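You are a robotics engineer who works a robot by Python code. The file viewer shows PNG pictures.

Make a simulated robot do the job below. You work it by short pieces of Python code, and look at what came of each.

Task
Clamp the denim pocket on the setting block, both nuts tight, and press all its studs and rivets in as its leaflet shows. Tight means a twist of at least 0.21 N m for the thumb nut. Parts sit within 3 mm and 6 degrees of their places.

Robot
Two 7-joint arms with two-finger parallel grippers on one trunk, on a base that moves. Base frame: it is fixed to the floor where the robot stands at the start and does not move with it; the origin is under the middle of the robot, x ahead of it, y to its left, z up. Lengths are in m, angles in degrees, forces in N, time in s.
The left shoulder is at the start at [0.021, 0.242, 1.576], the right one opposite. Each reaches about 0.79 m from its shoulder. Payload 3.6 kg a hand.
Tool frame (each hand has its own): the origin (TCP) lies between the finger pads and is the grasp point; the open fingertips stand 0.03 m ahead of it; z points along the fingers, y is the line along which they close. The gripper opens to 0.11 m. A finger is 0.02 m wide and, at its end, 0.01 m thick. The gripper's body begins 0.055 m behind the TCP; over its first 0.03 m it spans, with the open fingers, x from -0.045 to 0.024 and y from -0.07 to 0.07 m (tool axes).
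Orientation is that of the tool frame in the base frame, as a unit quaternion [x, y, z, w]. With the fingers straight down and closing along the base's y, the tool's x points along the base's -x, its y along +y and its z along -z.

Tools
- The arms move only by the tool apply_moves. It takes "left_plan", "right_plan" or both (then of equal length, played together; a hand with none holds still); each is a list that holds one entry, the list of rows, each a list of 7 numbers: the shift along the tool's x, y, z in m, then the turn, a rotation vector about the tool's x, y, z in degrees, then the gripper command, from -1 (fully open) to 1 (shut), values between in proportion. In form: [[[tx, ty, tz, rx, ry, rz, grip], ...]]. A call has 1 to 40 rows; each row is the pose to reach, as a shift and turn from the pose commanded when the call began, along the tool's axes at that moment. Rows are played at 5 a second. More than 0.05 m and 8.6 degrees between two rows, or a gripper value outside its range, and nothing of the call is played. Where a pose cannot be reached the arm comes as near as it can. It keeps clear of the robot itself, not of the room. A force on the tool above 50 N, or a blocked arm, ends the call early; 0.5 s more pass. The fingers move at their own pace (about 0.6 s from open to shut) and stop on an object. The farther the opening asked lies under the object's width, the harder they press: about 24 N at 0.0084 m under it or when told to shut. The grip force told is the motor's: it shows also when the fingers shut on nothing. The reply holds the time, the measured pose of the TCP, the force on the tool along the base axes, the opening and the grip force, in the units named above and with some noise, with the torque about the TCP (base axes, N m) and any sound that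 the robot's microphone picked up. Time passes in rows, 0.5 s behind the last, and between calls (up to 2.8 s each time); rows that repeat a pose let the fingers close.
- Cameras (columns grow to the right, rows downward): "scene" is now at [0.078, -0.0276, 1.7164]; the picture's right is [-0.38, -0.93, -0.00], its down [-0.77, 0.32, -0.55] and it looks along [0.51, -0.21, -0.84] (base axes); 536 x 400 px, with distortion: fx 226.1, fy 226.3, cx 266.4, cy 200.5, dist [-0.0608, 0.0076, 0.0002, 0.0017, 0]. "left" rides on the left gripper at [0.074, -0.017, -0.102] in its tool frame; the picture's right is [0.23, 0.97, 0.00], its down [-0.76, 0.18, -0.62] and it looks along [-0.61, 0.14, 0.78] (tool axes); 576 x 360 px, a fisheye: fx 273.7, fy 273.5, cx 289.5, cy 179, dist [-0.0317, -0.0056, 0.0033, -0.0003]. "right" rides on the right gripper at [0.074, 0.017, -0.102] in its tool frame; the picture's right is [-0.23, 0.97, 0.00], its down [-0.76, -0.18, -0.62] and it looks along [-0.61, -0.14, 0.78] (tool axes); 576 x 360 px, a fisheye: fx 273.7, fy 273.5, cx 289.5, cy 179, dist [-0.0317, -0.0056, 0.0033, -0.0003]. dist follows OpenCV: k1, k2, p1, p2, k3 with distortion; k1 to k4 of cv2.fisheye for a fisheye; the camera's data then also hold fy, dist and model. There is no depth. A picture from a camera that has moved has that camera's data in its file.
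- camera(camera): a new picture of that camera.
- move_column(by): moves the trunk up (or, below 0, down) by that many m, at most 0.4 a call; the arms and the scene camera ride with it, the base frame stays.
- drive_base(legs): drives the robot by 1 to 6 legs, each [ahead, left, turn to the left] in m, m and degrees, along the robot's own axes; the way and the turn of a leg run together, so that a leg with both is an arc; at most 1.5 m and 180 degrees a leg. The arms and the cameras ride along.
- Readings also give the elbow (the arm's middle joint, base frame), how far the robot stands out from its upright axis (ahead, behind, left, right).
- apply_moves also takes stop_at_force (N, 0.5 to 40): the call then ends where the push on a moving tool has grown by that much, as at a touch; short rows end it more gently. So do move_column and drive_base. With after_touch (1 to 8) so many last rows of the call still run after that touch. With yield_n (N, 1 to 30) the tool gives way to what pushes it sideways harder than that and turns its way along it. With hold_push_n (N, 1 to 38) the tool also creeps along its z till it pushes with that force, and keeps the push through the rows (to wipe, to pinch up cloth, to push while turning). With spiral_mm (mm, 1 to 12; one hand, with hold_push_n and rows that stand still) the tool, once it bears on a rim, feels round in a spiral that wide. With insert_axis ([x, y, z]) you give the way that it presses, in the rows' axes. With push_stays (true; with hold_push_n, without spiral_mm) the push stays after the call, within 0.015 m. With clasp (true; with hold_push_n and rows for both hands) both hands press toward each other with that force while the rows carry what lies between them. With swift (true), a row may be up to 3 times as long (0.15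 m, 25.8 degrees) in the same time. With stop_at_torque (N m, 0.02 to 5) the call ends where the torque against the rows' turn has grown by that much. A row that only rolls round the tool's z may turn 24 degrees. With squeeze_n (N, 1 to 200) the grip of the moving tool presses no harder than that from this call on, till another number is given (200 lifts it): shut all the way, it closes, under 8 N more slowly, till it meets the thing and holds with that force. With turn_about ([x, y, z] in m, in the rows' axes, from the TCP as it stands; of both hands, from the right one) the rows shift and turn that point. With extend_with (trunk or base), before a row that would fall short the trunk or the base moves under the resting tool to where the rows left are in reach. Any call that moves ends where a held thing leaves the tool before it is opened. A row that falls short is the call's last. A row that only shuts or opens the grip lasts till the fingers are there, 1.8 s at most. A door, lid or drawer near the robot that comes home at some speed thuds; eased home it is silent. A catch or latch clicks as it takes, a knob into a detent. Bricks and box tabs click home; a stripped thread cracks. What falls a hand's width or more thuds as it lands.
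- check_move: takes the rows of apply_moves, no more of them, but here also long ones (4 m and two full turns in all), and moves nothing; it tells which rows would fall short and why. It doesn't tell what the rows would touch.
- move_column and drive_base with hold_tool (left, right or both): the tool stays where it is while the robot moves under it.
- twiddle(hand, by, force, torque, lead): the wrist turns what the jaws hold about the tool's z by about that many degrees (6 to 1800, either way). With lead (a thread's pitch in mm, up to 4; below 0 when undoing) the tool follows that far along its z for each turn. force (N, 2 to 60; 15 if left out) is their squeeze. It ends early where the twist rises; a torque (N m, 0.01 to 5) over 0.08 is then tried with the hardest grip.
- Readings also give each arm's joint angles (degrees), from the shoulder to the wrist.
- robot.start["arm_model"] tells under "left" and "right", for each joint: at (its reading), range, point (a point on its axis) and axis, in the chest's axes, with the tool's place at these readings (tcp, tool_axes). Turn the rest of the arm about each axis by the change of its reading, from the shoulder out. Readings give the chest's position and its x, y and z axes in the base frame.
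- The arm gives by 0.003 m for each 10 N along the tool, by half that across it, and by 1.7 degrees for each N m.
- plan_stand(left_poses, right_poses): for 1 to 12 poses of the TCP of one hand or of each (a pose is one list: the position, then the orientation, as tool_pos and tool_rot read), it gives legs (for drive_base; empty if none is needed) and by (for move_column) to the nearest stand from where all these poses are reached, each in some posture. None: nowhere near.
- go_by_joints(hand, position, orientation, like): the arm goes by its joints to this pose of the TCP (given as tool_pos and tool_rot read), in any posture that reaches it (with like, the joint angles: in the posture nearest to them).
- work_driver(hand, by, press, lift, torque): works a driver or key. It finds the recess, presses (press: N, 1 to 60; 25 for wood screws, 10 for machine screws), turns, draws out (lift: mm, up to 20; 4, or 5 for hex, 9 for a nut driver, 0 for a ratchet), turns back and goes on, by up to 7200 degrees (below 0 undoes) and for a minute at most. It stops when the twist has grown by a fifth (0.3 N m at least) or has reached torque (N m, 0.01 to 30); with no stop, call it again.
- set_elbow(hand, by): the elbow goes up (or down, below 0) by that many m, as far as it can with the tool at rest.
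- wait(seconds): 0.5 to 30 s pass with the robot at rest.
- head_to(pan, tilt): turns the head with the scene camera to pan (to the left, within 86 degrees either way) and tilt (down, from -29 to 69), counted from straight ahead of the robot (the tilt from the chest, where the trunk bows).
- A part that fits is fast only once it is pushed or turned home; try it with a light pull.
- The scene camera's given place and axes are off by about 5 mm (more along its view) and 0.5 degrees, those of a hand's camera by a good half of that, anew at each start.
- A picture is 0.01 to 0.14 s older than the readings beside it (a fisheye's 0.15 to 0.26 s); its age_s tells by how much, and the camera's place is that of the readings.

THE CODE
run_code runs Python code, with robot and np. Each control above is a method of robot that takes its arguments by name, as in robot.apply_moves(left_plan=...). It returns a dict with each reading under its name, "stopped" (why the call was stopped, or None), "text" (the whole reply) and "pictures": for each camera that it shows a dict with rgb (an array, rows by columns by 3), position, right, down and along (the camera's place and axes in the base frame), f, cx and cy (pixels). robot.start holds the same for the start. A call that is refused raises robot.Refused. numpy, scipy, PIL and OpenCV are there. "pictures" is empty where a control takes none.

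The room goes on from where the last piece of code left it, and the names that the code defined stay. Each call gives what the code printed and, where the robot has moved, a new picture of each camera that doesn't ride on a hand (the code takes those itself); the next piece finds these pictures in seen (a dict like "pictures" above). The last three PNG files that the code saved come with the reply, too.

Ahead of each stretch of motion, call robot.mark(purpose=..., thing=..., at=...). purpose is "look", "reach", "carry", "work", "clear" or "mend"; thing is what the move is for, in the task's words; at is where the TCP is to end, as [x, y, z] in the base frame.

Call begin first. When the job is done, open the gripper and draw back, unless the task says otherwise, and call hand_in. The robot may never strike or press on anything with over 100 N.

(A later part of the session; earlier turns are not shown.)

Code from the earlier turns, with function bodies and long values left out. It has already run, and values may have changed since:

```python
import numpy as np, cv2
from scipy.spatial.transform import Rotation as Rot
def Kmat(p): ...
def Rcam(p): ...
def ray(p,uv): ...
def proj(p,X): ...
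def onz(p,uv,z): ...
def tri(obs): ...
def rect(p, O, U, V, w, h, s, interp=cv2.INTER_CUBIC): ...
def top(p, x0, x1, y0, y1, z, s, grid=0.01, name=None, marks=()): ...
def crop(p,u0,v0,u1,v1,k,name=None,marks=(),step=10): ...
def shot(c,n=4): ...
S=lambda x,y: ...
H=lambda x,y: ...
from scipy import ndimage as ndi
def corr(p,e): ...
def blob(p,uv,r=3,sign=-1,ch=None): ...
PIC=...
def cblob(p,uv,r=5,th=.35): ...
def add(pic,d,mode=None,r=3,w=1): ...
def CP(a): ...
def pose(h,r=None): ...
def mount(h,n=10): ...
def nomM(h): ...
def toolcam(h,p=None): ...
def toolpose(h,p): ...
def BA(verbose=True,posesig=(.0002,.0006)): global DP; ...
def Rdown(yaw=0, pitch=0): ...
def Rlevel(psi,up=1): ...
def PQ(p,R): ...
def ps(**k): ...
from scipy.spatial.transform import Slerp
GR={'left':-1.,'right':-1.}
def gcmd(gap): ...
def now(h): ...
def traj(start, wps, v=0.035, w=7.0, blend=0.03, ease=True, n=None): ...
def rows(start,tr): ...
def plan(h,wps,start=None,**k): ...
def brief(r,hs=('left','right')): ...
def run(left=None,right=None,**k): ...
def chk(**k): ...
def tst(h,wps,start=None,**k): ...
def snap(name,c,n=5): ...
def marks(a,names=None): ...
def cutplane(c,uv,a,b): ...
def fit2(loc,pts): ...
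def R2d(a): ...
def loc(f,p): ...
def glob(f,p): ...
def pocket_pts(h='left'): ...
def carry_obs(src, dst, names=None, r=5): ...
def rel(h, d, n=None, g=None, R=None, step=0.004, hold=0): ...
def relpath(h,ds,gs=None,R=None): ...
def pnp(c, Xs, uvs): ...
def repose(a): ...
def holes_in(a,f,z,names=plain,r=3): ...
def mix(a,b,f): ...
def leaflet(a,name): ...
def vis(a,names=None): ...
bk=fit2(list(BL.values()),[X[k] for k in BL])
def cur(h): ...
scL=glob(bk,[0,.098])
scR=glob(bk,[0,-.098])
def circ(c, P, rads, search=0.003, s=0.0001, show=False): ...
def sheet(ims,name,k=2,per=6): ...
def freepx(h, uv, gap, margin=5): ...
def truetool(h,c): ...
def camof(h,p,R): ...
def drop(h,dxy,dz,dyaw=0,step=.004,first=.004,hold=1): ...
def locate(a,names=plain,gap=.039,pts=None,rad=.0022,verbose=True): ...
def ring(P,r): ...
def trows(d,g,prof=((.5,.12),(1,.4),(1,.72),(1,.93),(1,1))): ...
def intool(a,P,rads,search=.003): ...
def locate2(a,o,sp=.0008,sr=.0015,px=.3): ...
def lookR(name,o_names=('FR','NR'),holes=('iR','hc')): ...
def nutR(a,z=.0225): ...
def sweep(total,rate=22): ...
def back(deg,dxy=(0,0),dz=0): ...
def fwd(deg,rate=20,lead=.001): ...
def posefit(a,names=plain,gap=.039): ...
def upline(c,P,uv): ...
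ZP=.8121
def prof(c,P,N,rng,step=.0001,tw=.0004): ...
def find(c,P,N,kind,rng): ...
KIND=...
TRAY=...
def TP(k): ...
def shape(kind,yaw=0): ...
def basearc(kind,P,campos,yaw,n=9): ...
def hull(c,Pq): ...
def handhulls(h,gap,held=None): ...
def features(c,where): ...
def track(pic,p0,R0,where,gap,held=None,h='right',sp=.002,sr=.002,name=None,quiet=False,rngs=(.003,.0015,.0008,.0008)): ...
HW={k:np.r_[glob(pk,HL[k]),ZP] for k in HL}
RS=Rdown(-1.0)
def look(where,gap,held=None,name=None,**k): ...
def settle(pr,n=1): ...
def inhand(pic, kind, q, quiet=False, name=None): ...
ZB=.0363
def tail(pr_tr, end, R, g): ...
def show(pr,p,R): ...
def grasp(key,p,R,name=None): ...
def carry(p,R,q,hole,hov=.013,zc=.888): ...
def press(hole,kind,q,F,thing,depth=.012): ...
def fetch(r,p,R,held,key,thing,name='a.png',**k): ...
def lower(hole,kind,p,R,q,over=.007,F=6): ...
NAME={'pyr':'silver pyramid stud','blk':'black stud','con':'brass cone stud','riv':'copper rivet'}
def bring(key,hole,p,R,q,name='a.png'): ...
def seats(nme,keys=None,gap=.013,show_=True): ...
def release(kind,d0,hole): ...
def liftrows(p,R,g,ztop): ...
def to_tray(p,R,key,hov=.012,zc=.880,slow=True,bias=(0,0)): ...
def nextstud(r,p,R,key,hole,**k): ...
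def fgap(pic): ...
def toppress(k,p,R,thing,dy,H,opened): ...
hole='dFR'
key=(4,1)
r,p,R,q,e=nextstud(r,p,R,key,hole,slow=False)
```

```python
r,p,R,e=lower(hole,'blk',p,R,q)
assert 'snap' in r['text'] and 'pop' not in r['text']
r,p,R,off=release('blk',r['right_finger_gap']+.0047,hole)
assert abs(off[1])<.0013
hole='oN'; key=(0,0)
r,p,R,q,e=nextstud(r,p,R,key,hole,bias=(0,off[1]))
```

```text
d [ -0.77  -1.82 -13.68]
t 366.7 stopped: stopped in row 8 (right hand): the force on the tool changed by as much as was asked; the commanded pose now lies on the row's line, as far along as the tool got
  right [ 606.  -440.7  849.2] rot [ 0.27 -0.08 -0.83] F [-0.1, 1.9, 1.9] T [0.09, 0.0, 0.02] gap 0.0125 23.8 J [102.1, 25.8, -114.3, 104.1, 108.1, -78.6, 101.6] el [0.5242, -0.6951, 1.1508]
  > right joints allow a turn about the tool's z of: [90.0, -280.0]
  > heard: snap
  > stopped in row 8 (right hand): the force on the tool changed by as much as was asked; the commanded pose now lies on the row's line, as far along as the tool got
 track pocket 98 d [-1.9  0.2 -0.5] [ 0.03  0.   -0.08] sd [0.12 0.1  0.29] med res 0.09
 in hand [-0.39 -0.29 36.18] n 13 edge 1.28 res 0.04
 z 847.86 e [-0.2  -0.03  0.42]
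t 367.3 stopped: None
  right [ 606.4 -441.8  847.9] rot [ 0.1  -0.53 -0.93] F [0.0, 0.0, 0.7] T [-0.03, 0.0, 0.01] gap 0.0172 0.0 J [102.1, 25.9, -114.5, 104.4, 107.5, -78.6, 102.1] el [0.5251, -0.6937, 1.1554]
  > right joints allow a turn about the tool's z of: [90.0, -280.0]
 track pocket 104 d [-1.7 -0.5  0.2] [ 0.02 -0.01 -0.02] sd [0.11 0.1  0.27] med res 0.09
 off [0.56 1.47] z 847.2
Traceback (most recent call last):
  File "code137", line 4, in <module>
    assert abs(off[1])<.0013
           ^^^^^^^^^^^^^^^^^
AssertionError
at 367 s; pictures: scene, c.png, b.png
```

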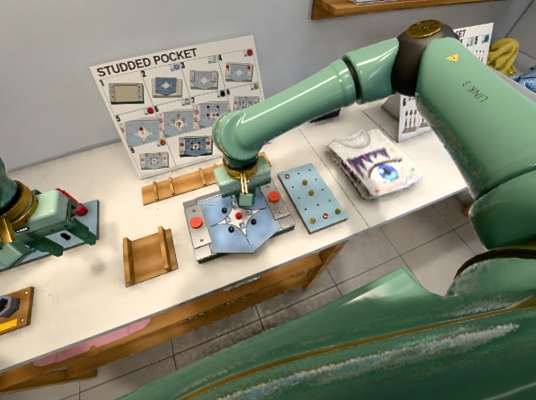

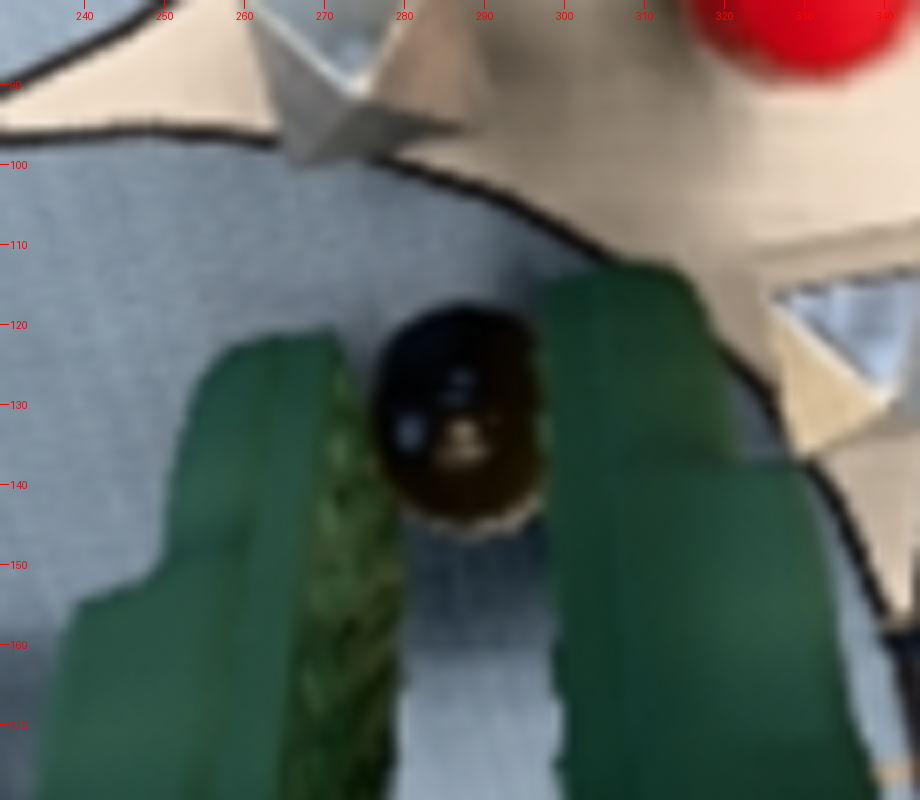

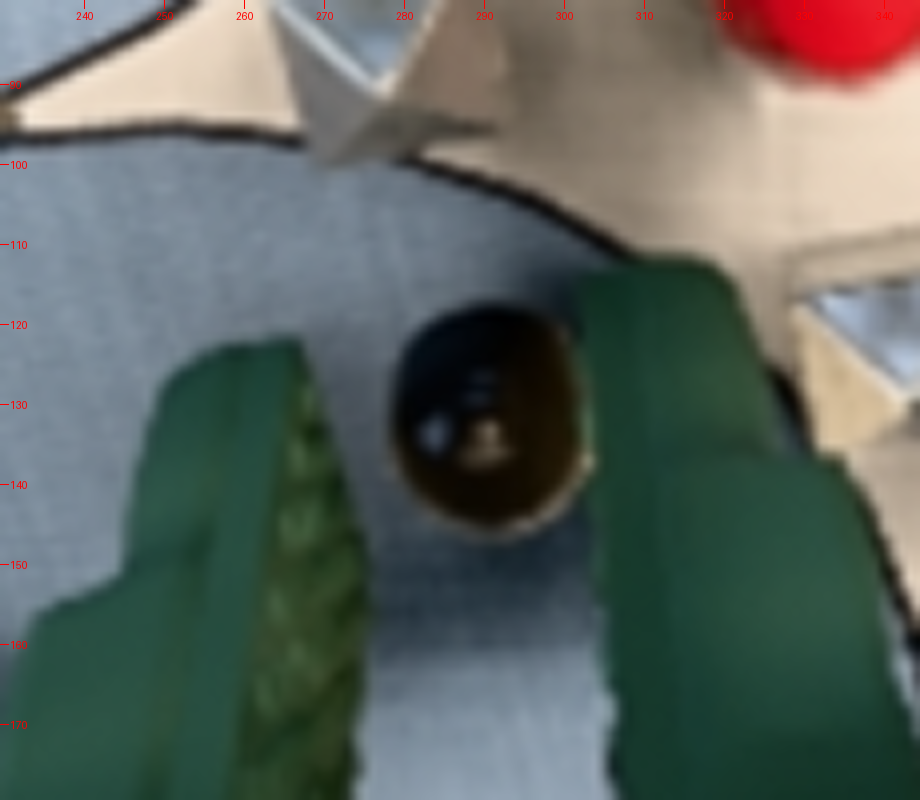

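```python
hole='oN'; key=(0,0)
r,p,R,q,e=nextstud(r,p,R,key,hole,bias=(0,.0012))
```

```text
t 370.2 stopped: None
  right [ 504.4 -578.2  845.9] rot [-0.37  0.44 -0.94] F [0.1, 0.7, -0.7] T [-0.01, -0.01, 0.0] gap 0.0217 0.0 J [104.7, 56.6, -122.5, 132.0, 95.0, -80.1, 101.7] el [0.4246, -0.8293, 1.155]
  > right joints allow a turn about the tool's z of: [70.0, -270.0]
 track tray 55 d [-0.8 -0.9  0.1] [-0.01 -0.02 -0.02] sd [0.2  0.22 0.39] med res 0.09
 to hover [-0.38  0.4  -2.47]
 stud edge -0.1 0.53 9 9
t 372.0 stopped: None
  right [ 505.6 -577.4  830. ] rot [ 0.02  0.29 -0.95] F [-0.1, -1.0, -0.4] T [0.02, 0.0, -0.02] gap 0.0128 24.5 J [102.0, 56.0, -122.7, 130.7, 91.8, -78.2, 101.4] el [0.427, -0.8271, 1.1458]
  > right joints allow a turn about the tool's z of: [70.0, -270.0]
 track tray 48 d [-1.5 -0.2 -0.2] [-0.05 -0.01  0.02] sd [0.23 0.29 0.5 ] med res 0.09
 by tray [-0.46 -1.53 34.86]
 in hand [-0.9  -0.37 34.86] n 13 edge 0.52 res 0.09
 in hand [-0.45 -0.29 33.86] n 13 edge 0.52 res 0.09
t 374.9 stopped: None
  right [ 523.2 -409.9  861. ] rot [-0.1  -0.31 -1.38] F [0.1, -0.5, -0.1] T [0.0, 0.01, 0.03] gap 0.0128 24.0 J [104.2, 22.4, -115.2, 119.9, 103.7, -80.1, 122.4] el [0.5309, -0.6786, 1.1643]
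  > right joints allow a turn about the tool's z of: [50.0, -300.0]
 track pocket 18 d [-1.9 -0.5  0.2] [ 0.01 -0.   -0.04] sd [0.8  0.22 0.94] med res 0.2
 in hand [-0.5  -0.2  33.86] n 13 edge 0.51 res 0.08
 e [ -0.66   0.61 -14.61]
at 375 s; pictures: scene, c.png, a.png, b.png
```

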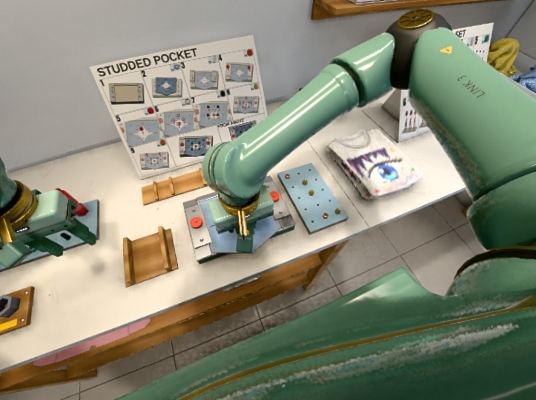

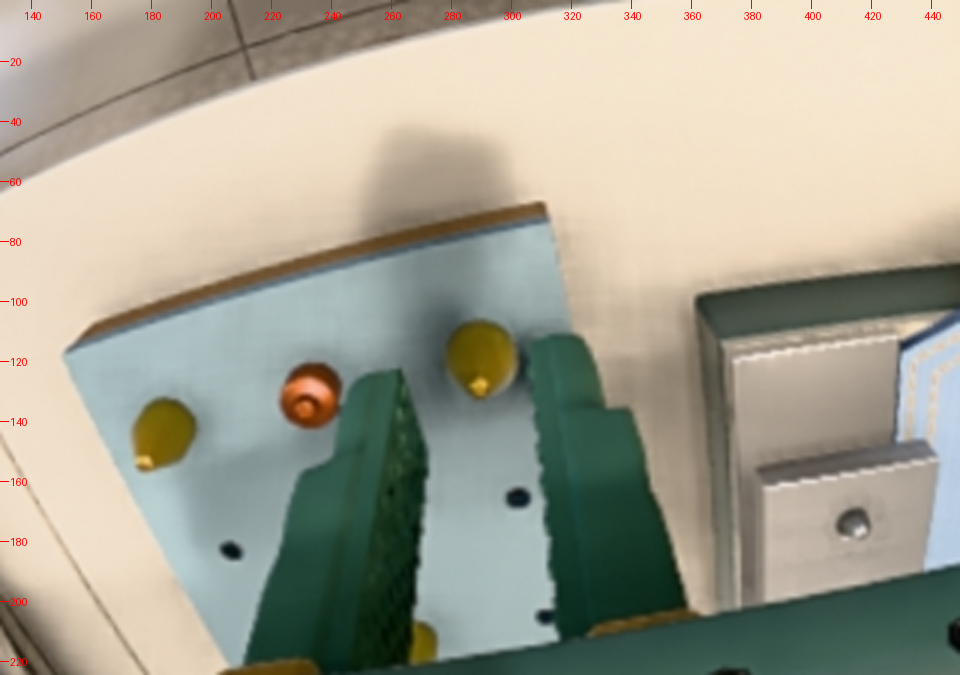

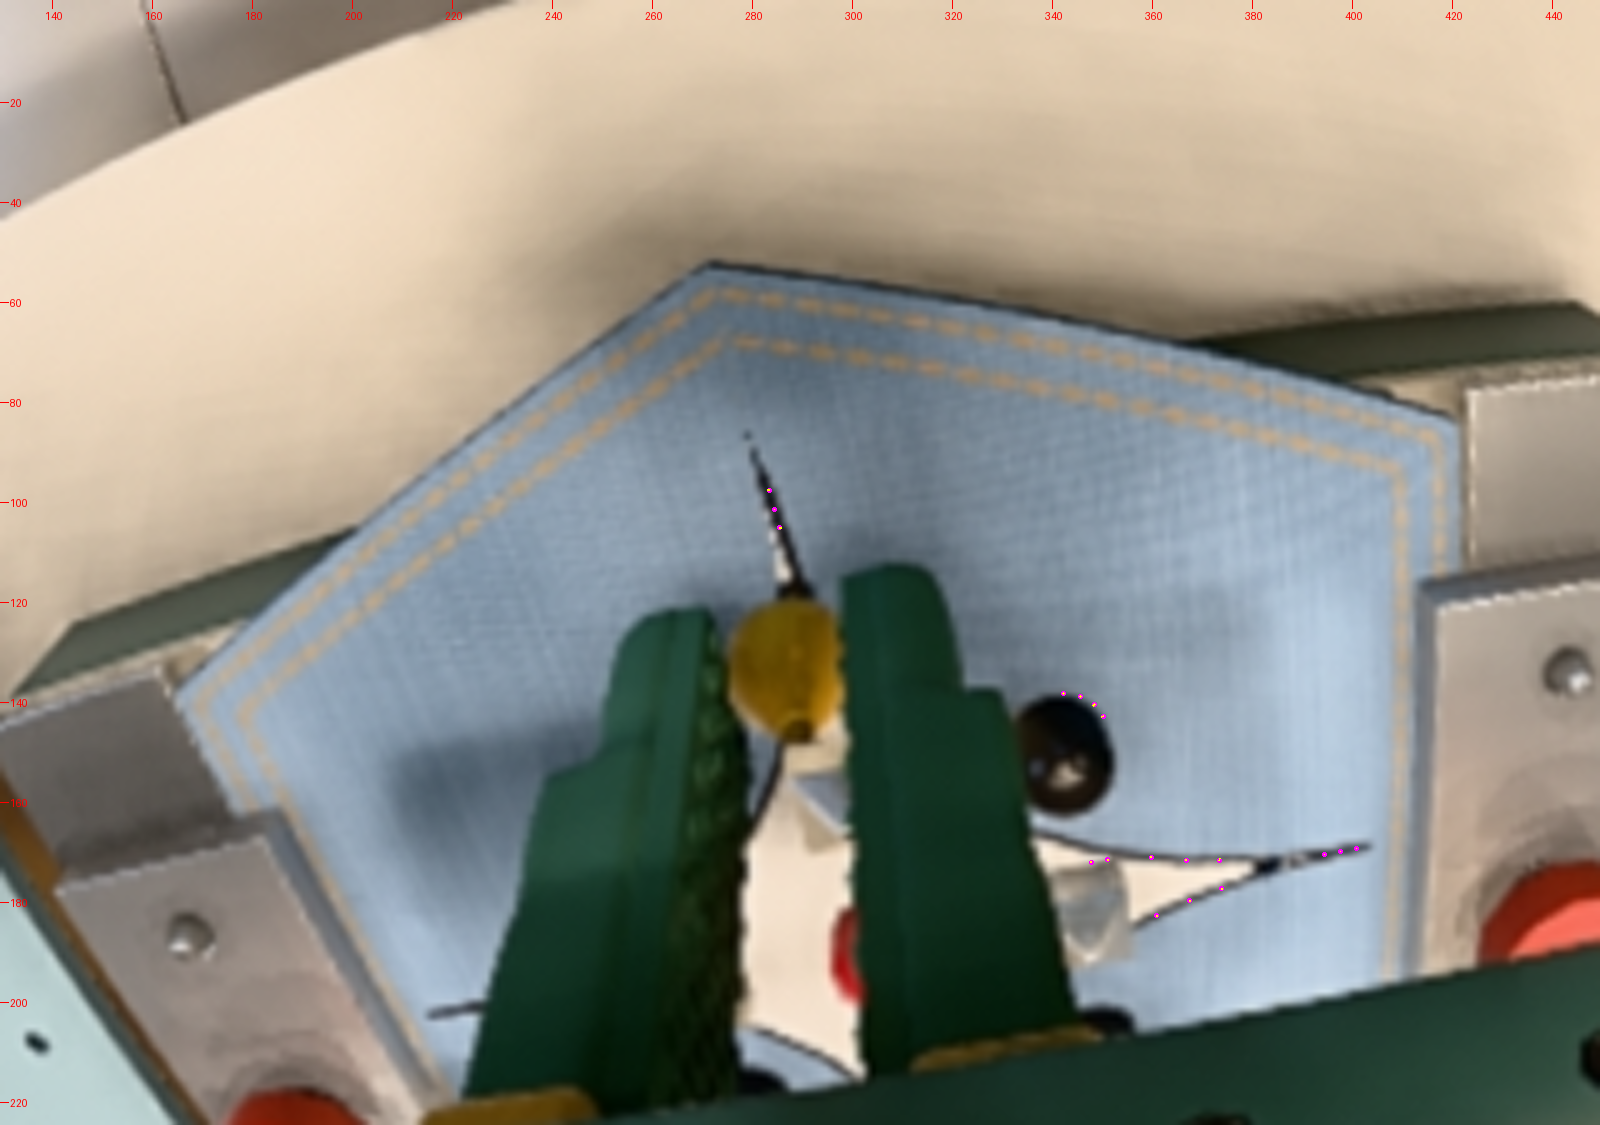

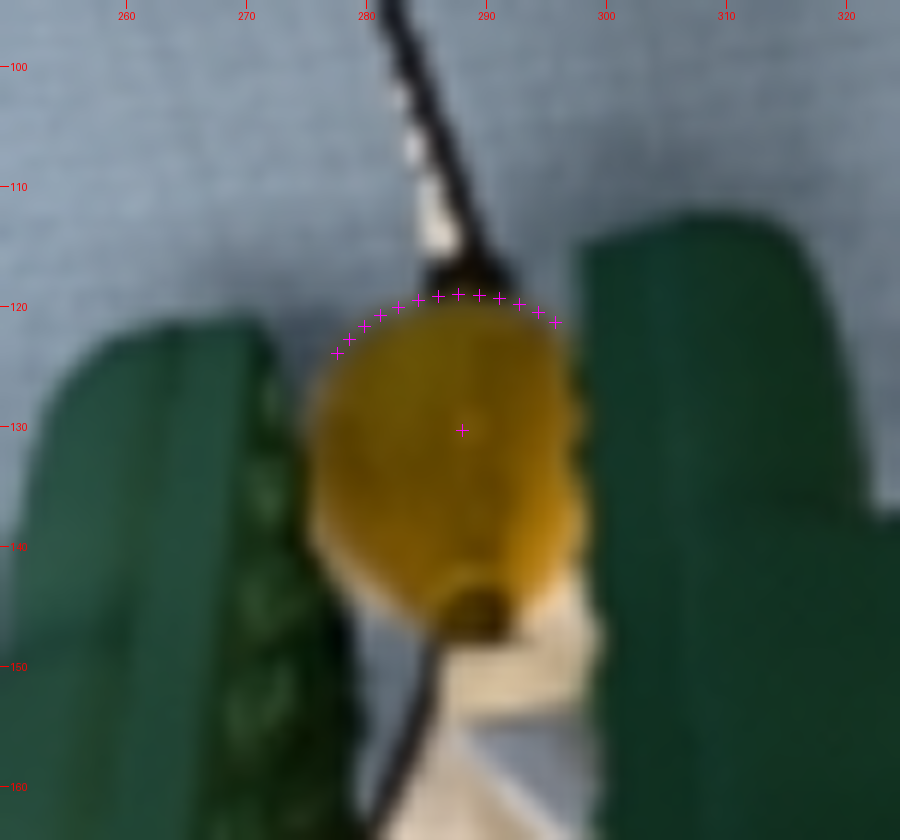

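```python
KIND['con']['R']=.0068; q=q+[.0002,-.0002,0]
r,p,R,e=lower(hole,'con',p,R,q)
assert 'snap' in r['text'] and 'pop' not in r['text']
r,p,R,off=release('con',.019,hole)
assert abs(off[1])<.002
hole='oF'; key=(0,2)
r,p,R,q,e=nextstud(r,p,R,key,hole,bias=(0,off[1]))
```

```text
d [ -0.27   0.78 -14.61]
t 376.9 stopped: stopped in row 7 (right hand): the force on the tool changed by as much as was asked; the commanded pose now lies on the row's line, as far along as the tool got
  right [ 523.3 -411.1  845.7] rot [ 0.14  0.23 -0.82] F [-0.6, -3.5, -0.5] T [0.02, 0.02, 0.03] gap 0.0128 24.1 J [102.1, 22.2, -115.9, 118.5, 101.8, -79.2, 121.1] el [0.5323, -0.6729, 1.1524]
  > right joints allow a turn about the tool's z of: [50.0, -300.0]
  > heard: snap
  > stopped in row 7 (right hand): the force on the tool changed by as much as was asked; the commanded pose now lies on the row's line, as far along as the tool got
 track pocket 11 d [-0.9 -0.1 -0.2] [-0.    0.01  0.02] sd [0.69 0.21 0.96] med res 0.08
 in hand [-0.32 -0.2  33.86] n 13 edge 0.63 res 0.04
 z 845.06 e [-0.38  0.07  0.9 ]
t 377.5 stopped: None
  right [ 522.5 -408.8  846.7] rot [ 0.63  0.12 -0.82] F [-1.0, -0.7, 0.5] T [-0.02, -0.03, -0.03] gap 0.0189 0.1 J [102.0, 22.3, -115.7, 118.7, 101.4, -78.9, 121.2] el [0.5312, -0.6776, 1.1547]
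  > right joints allow a turn about the tool's z of: [50.0, -300.0]
 track pocket 20 d [-1.5 -0.3  0.1] [ 0.01 -0.01 -0.02] sd [0.55 0.2  0.86] med res 0.09
 off [ 0.3 -1.9] z 846.7
t 380.8 stopped: None
  right [ 503.8 -652.6  845.3] rot [-0.25 -0.05 -1.15] F [-0.7, 0.4, 0.6] T [0.0, 0.02, -0.01] gap 0.0214 0.1 J [105.9, 71.6, -123.6, 130.6, 95.1, -80.5, 85.9] el [0.3556, -0.8707, 1.1492]
  > right joints allow a turn about the tool's z of: [80.0, -250.0]
 track tray 57 d [-1.3 -1.3  0. ] [ 0.01 -0.02 -0.03] sd [0.19 0.16 0.36] med res 0.09
 to hover [-0.07  2.6  -1.03]
 stud edge -0.0 0.65 9 9
t 382.7 stopped: None
  right [ 502.5 -649.5  830.9] rot [-0.22  0.03 -0.71] F [1.1, -1.1, 1.9] T [-0.03, 0.01, 0.03] gap 0.0126 23.7 J [103.7, 70.2, -123.9, 129.6, 92.5, -78.5, 86.1] el [0.3604, -0.8656, 1.1484]
  > right joints allow a turn about the tool's z of: [80.0, -250.0]
 track tray 52 d [-0.9 -0.6 -0. ] [ 0.01 -0.   -0.01] sd [0.21 0.16 0.39] med res 0.09
 by tray [-0.51 -1.51 36.18]
 in hand [-0.71 -0.6  36.18] n 13 edge 0.67 res 0.03
 in hand [-0.25 -0.47 35.18] n 13 edge 0.68 res 0.03
t 385.8 stopped: None
  right [ 634.4 -412.   862.3] rot [ 0.24 -0.11 -1.3 ] F [1.0, 0.7, 0.1] T [0.01, 0.01, 0.0] gap 0.0126 23.7 J [102.6, 19.9, -112.6, 95.2, 113.3, -80.3, 98.7] el [0.5326, -0.6649, 1.1589]
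  > right joints allow a turn about the tool's z of: [90.0, -280.0]
 track pocket 88 d [-1.2 -0.2  0.8] [ 0.02 -0.02  0.04] sd [0.12 0.14 0.29] med res 0.09
 in hand [-0.34 -0.48 35.18] n 13 edge 0.51 res 0.06
 e [ -0.62  -0.25 -15.59]
at 386 s; pictures: scene, c.png, a.png, b.png
```

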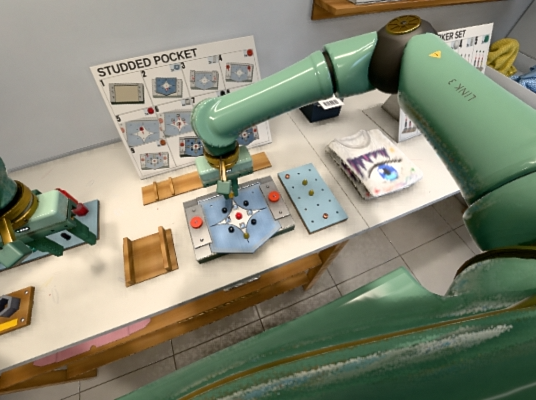

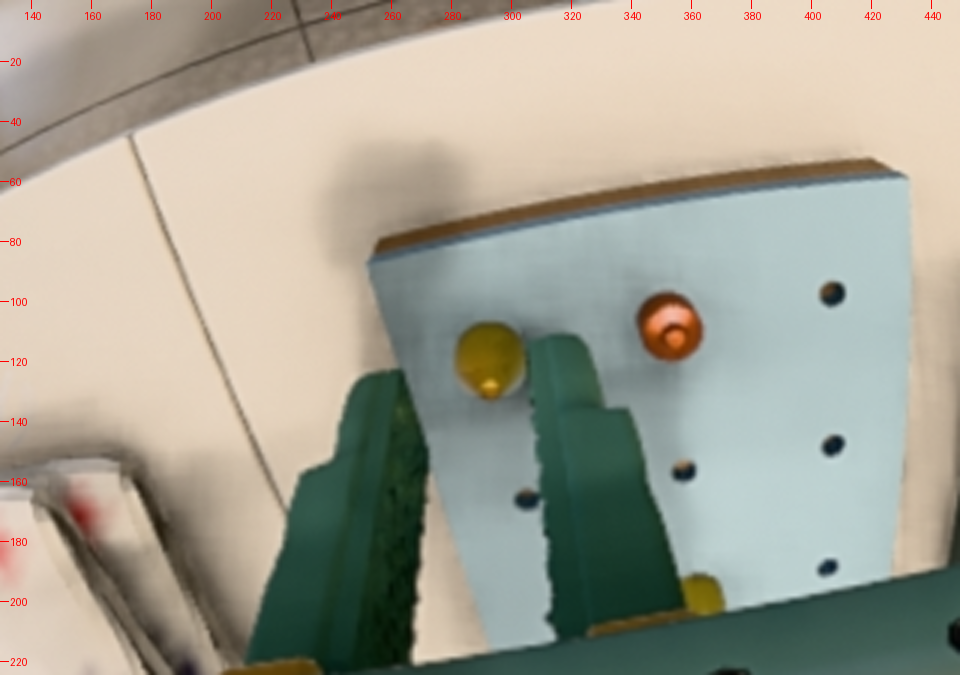

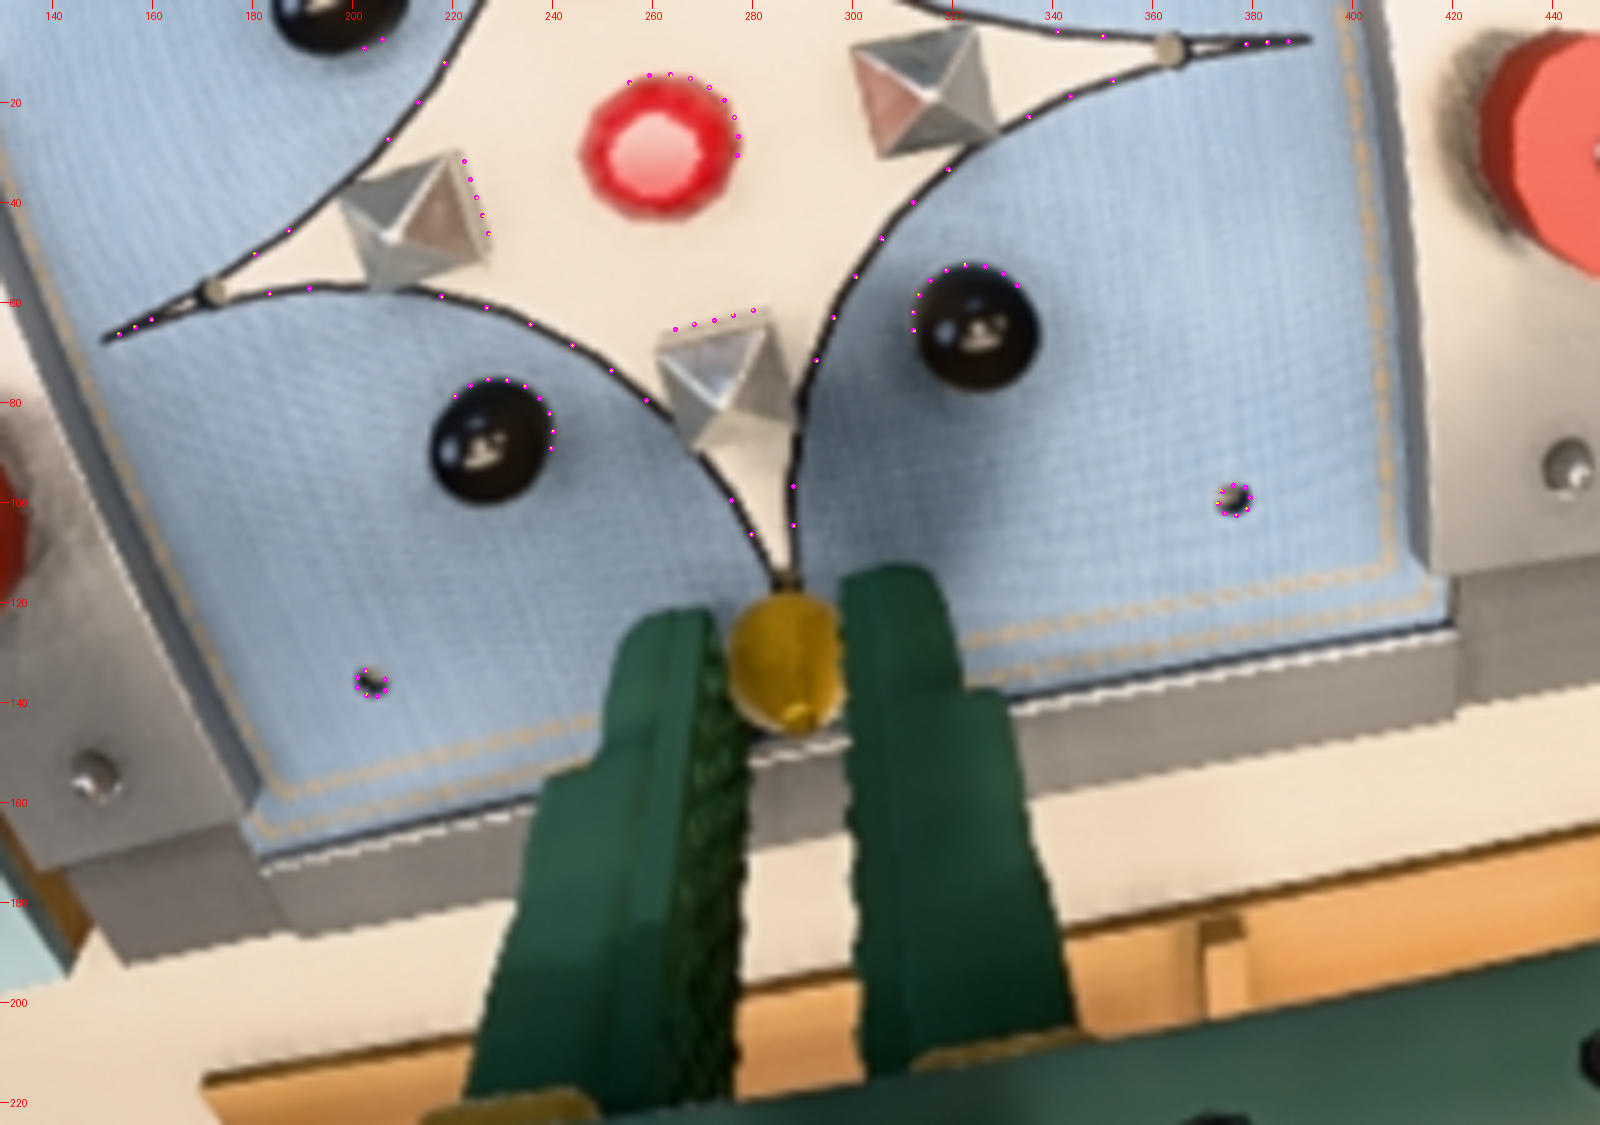

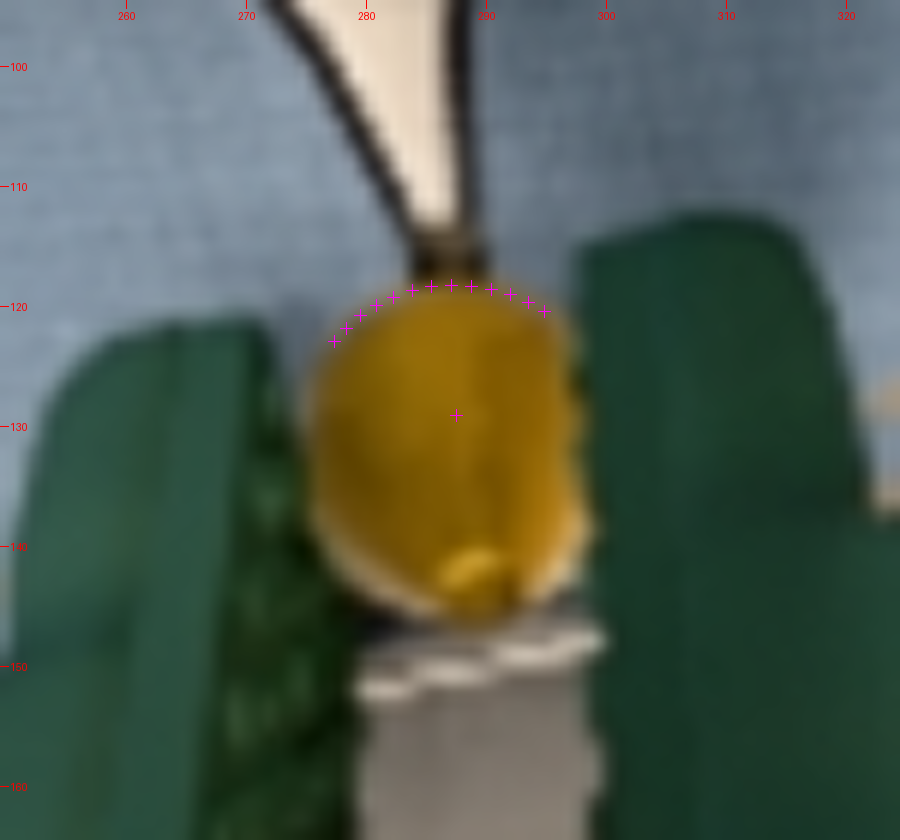

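```python
q[1]=-.0006
r,p,R,e=lower(hole,'con',p,R,q)
assert 'snap' in r['text'] and 'pop' not in r['text']
r,p,R,off=release('con',.0195,hole)
RS0=RS; R89=Rdown(89.)
def chkposes(L):
    st=(p,R); tr=[(np.array(x),Rr,0.) for x,Rr in L]; print(robot.check_move(right_plan=[rows(st,tr)])['text'])
Z=[0,0,ZB]
chkposes([(p+[0,0,.03],R),(TP((3,1))+[0,0,.08],R89),(TP((3,1))+Z,R89),(HW['oL']+[0,0,.07],R89),(HW['oL']+Z,R89),(TP((2,1))+Z,R89),(HW['oR']+Z,R89),(TP((4,0))+Z,R89),(HW['rL']+Z,R89),(TP((0,1))+Z,R89),(HW['rR']+Z,R89)])
print(off, bk, scR, scL)
```

```text
d [ -0.5    0.06 -15.59]
t 387.8 stopped: stopped in row 7 (right hand): the force on the tool changed by as much as was asked; the commanded pose now lies on the row's line, as far along as the tool got
  right [ 635.1 -413.4  847.1] rot [-0.17  0.05 -0.74] F [1.4, -1.1, -0.9] T [0.06, -0.04, -0.03] gap 0.0126 23.8 J [100.9, 19.2, -113.0, 93.7, 112.1, -79.8, 97.7] el [0.536, -0.6617, 1.1489]
  > right joints allow a turn about the tool's z of: [90.0, -280.0]
  > heard: snap
  > stopped in row 7 (right hand): the force on the tool changed by as much as was asked; the commanded pose now lies on the row's line, as far along as the tool got
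 track pocket 90 d [-1.9  0.2 -0.1] [ 0.03 -0.02 -0.03] sd [0.1  0.12 0.24] med res 0.09
 in hand [-0.33 -0.3  35.18] n 13 edge 0.54 res 0.08
 z 846.96 e [0.02 0.05 0.32]
t 388.9 stopped: None
  right [ 634.7 -412.9  847.5] rot [-0.21  0.02 -0.72] F [0.0, 0.0, 0.4] T [0.02, 0.0, 0.01] gap 0.0198 0.2 J [101.0, 19.2, -113.0, 93.9, 112.1, -79.8, 97.9] el [0.536, -0.6617, 1.1489]
  > right joints allow a turn about the tool's z of: [90.0, -280.0]
 track pocket 97 d [-1.8  0.2 -0.2] [ 0.03 -0.03 -0.02] sd [0.1  0.11 0.23] med res 0.09
 off [ 0.72 -0.85] z 847.4
every row is in reach
[ 0.00071502 -0.00085077] (array([ 0.58892883, -0.41181589]), np.float64(-0.9864439602543013), np.float64(0.9992182287039386), np.float64(0.0009198194624970846)) [ 0.58724167 -0.50980136] [ 0.59061598 -0.31383041]
at 389 s; pictures: scene, c.png, b.png
```

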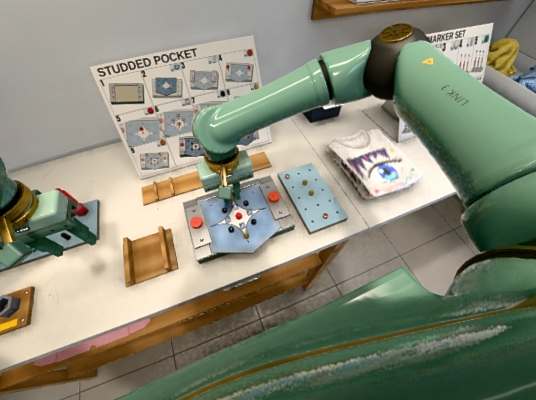

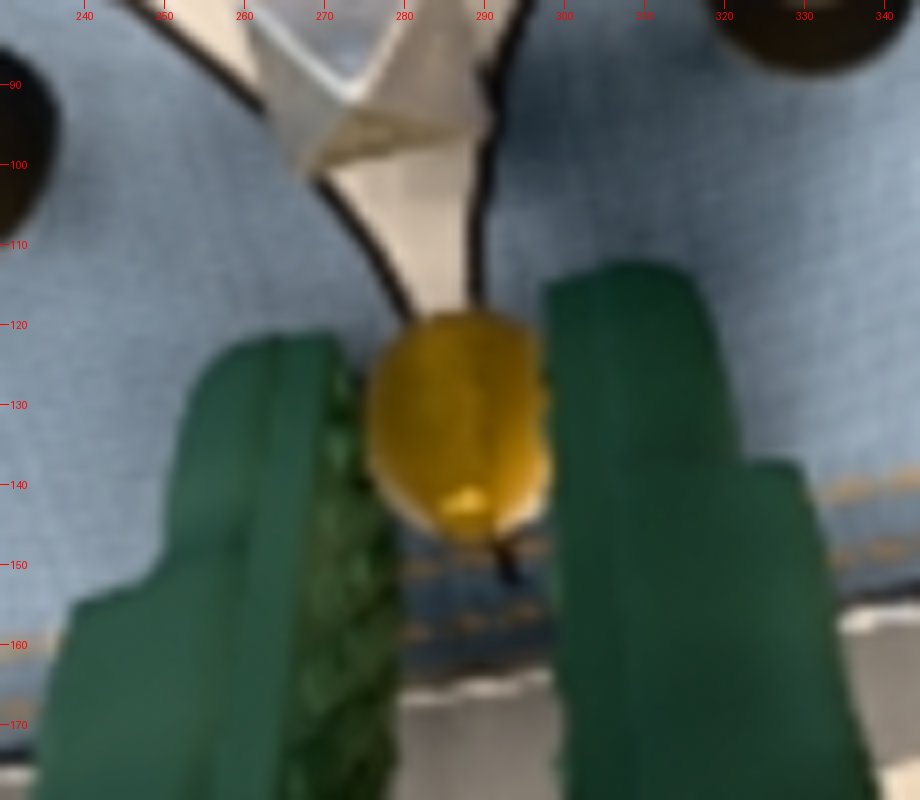

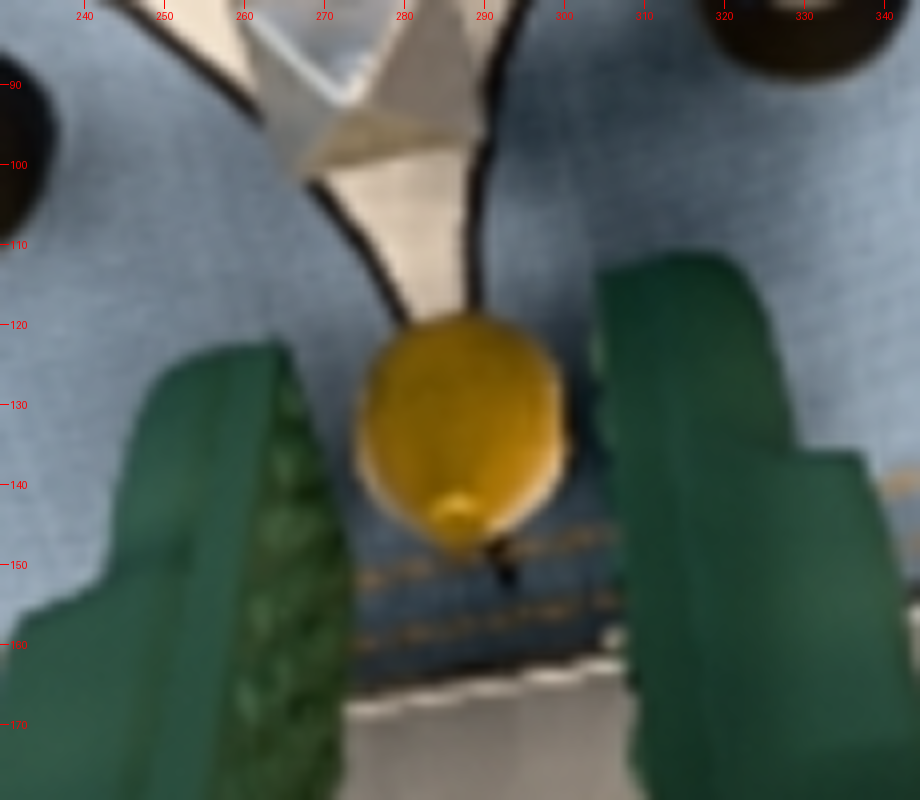

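```python
RS=R89
def to_tray_turn(p,R,key,bias,hov=.012,zc=.882):
    kind=TRAY[key]; g0=GR['right']; g1=gcmd(2*KIND[kind]['R']+.009)
    tgt=TP(key)+[0,0,ZB+hov]-RS.apply([-.0003,0,0]); xy=p[:2]+bias; d=tgt[:2]-xy; u=d/np.linalg.norm(d)
    sl=Slerp([0,1],Rot.concatenate([R,RS]))
    tr=[(np.r_[xy,z],R,g0) for z in (p[2]+.003,p[2]+.008,ZP+.0319+.019)]
    tr+=traj(tr[-1],[(np.r_[xy+u*.005,zc-.008],sl(.07),g0),(np.r_[xy+u*.03,zc],sl(.2),g1),(np.r_[tgt[:2]-u*.025,zc-.004],sl(.84),g1),(tgt+[0,0,.018],sl(.95),g1),(tgt+[0,0,.004],RS,g1)],v=.036,w=8.2,blend=.014)
    return rows((p,R),tail(tr,tgt,RS,g1)),tgt
key=(3,1); hole='oL'
pr,tgt=to_tray_turn(p,R,key,off*[0,1]); show(pr,p,R); print(np.round([x[5] for x in pr],1)); chk(right=pr)
robot.mark(purpose='reach',thing=NAME['con'],at=[float(x) for x in TP(key)+[0,0,ZB]])
r=run(right=pr)
p,R,c,p0,R0=look('tray',.0226,name='a.png'); print(' to hover',((tgt-p)*1e3).round(2))
```

```text
[[ 6.326e+02 -4.127e+02  8.504e+02  6.000e-01]
 [ 6.326e+02 -4.127e+02  8.554e+02  6.000e-01]
 [ 6.326e+02 -4.127e+02  8.630e+02  6.000e-01]
 [ 6.325e+02 -4.148e+02  8.676e+02  6.000e-01]
 [ 6.317e+02 -4.251e+02  8.764e+02  6.000e-01]
 [ 6.303e+02 -4.419e+02  8.816e+02  6.000e-01]
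 [ 6.288e+02 -4.620e+02  8.815e+02  6.000e-01]
 [ 6.272e+02 -4.823e+02  8.809e+02  6.000e-01]
 [ 6.256e+02 -5.027e+02  8.804e+02  6.000e-01]
 [ 6.240e+02 -5.231e+02  8.799e+02  6.000e-01]
 [ 6.224e+02 -5.435e+02  8.793e+02  6.000e-01]
 [ 6.209e+02 -5.638e+02  8.788e+02  6.000e-01]
 [ 6.193e+02 -5.842e+02  8.782e+02  6.000e-01]
 [ 6.177e+02 -6.042e+02  8.702e+02  6.000e-01]
 [ 6.167e+02 -6.175e+02  8.554e+02  6.000e-01]
 [ 6.167e+02 -6.175e+02  8.473e+02  6.000e-01]
 [ 6.167e+02 -6.175e+02  8.445e+02  6.000e-01]
 [ 6.167e+02 -6.175e+02  8.433e+02  6.000e-01]
 [ 6.167e+02 -6.175e+02  8.433e+02  6.000e-01]]
[  0.    0.    0.   -2.6  -9.8 -17.6 -25.4 -33.2 -41.  -48.8 -56.6 -64.4
 -72.2 -80.  -87.1 -89.7 -89.7 -89.7 -89.7]
every row is in reach
t 393.2 stopped: None
  right [ 617.3 -617.9  842.7] rot [ 0.28 -0.24 88.94] F [0.4, 0.2, -0.3] T [-0.03, 0.01, 0.02] gap 0.0228 0.1 J [91.7, 55.0, -102.1, 106.2, 105.6, -87.2, -10.6] el [0.4306, -0.8233, 1.1212]
  > right joints allow a turn about the tool's z of: [190.0, -160.0]
 track tray 139 d [-0.5 -2.2 -0.5] [ 0.01 -0.01 -0.07] sd [0.12 0.11 0.14] med res 0.09
 to hover [-0.5   2.63  1.77]
at 393 s; pictures: scene, a.png
```

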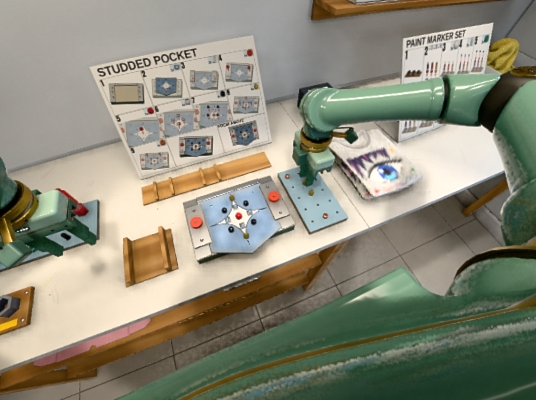

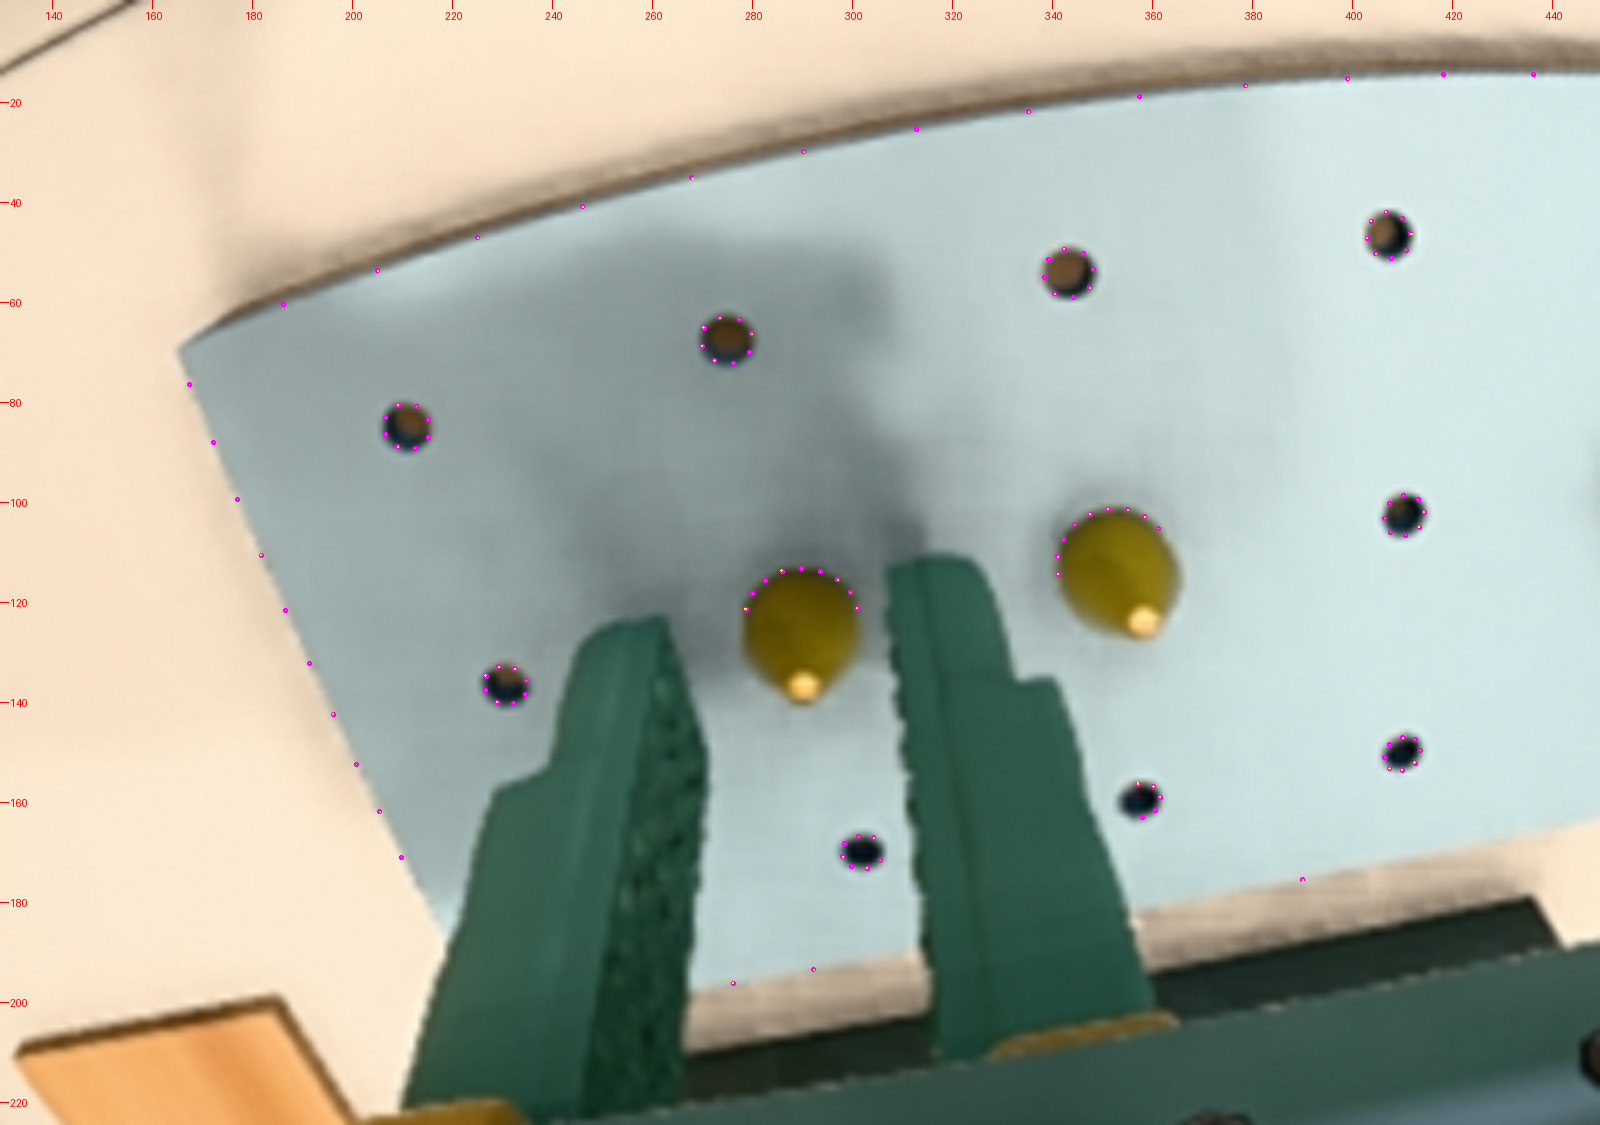

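```python
r,p,R,q=grasp(key,p,R)
assert r['stopped'] is None and .0115<r['right_finger_gap']<.0145 and .0328<q[2]<.0368
r,p,R,q,e=bring(key,hole,p,R,q)
```

```text
t 394.9 stopped: None
  right [ 617.1 -614.9  832.5] rot [-1.300e-01 -2.000e-02  8.894e+01] F [0.4, -0.3, 0.3] T [0.0, 0.06, 0.0] gap 0.0125 24.2 J [90.4, 54.2, -102.3, 105.9, 103.5, -85.9, -10.1] el [0.4326, -0.818, 1.1158]
  > right joints allow a turn about the tool's z of: [180.0, -160.0]
 track tray 129 d [-0.4 -1.6 -0.6] [ 0.06 -0.01 -0.05] sd [0.11 0.11 0.13] med res 0.08
 by tray [ 0.96  0.22 36.38]
 in hand [ 0.7  -0.11 36.38] n 13 edge 0.61 res 0.06
 in hand [1.140e+00 1.000e-02 3.538e+01] n 13 edge 0.62 res 0.06
t 398.0 stopped: None
  right [ 578.3 -352.   860.7] rot [-0.1  -0.11 88.95] F [0.5, -0.4, 0.0] T [0.01, 0.01, 0.0] gap 0.0125 23.5 J [96.6, 14.0, -104.7, 101.2, 109.9, -89.9, 25.9] el [0.5392, -0.628, 1.1281]
  > right joints allow a turn about the tool's z of: [180.0, -210.0]
 track pocket 87 d [ 0.5 -2.7  0.5] [-0.01 -0.01 -0.01] sd [0.14 0.13 0.29] med res 0.09
 in hand [1.170e+00 2.000e-02 3.538e+01] n 13 edge 0.6 res 0.04
 e [ -0.26   0.38 -14.17]
at 398 s; pictures: scene, a.png, b.png
```

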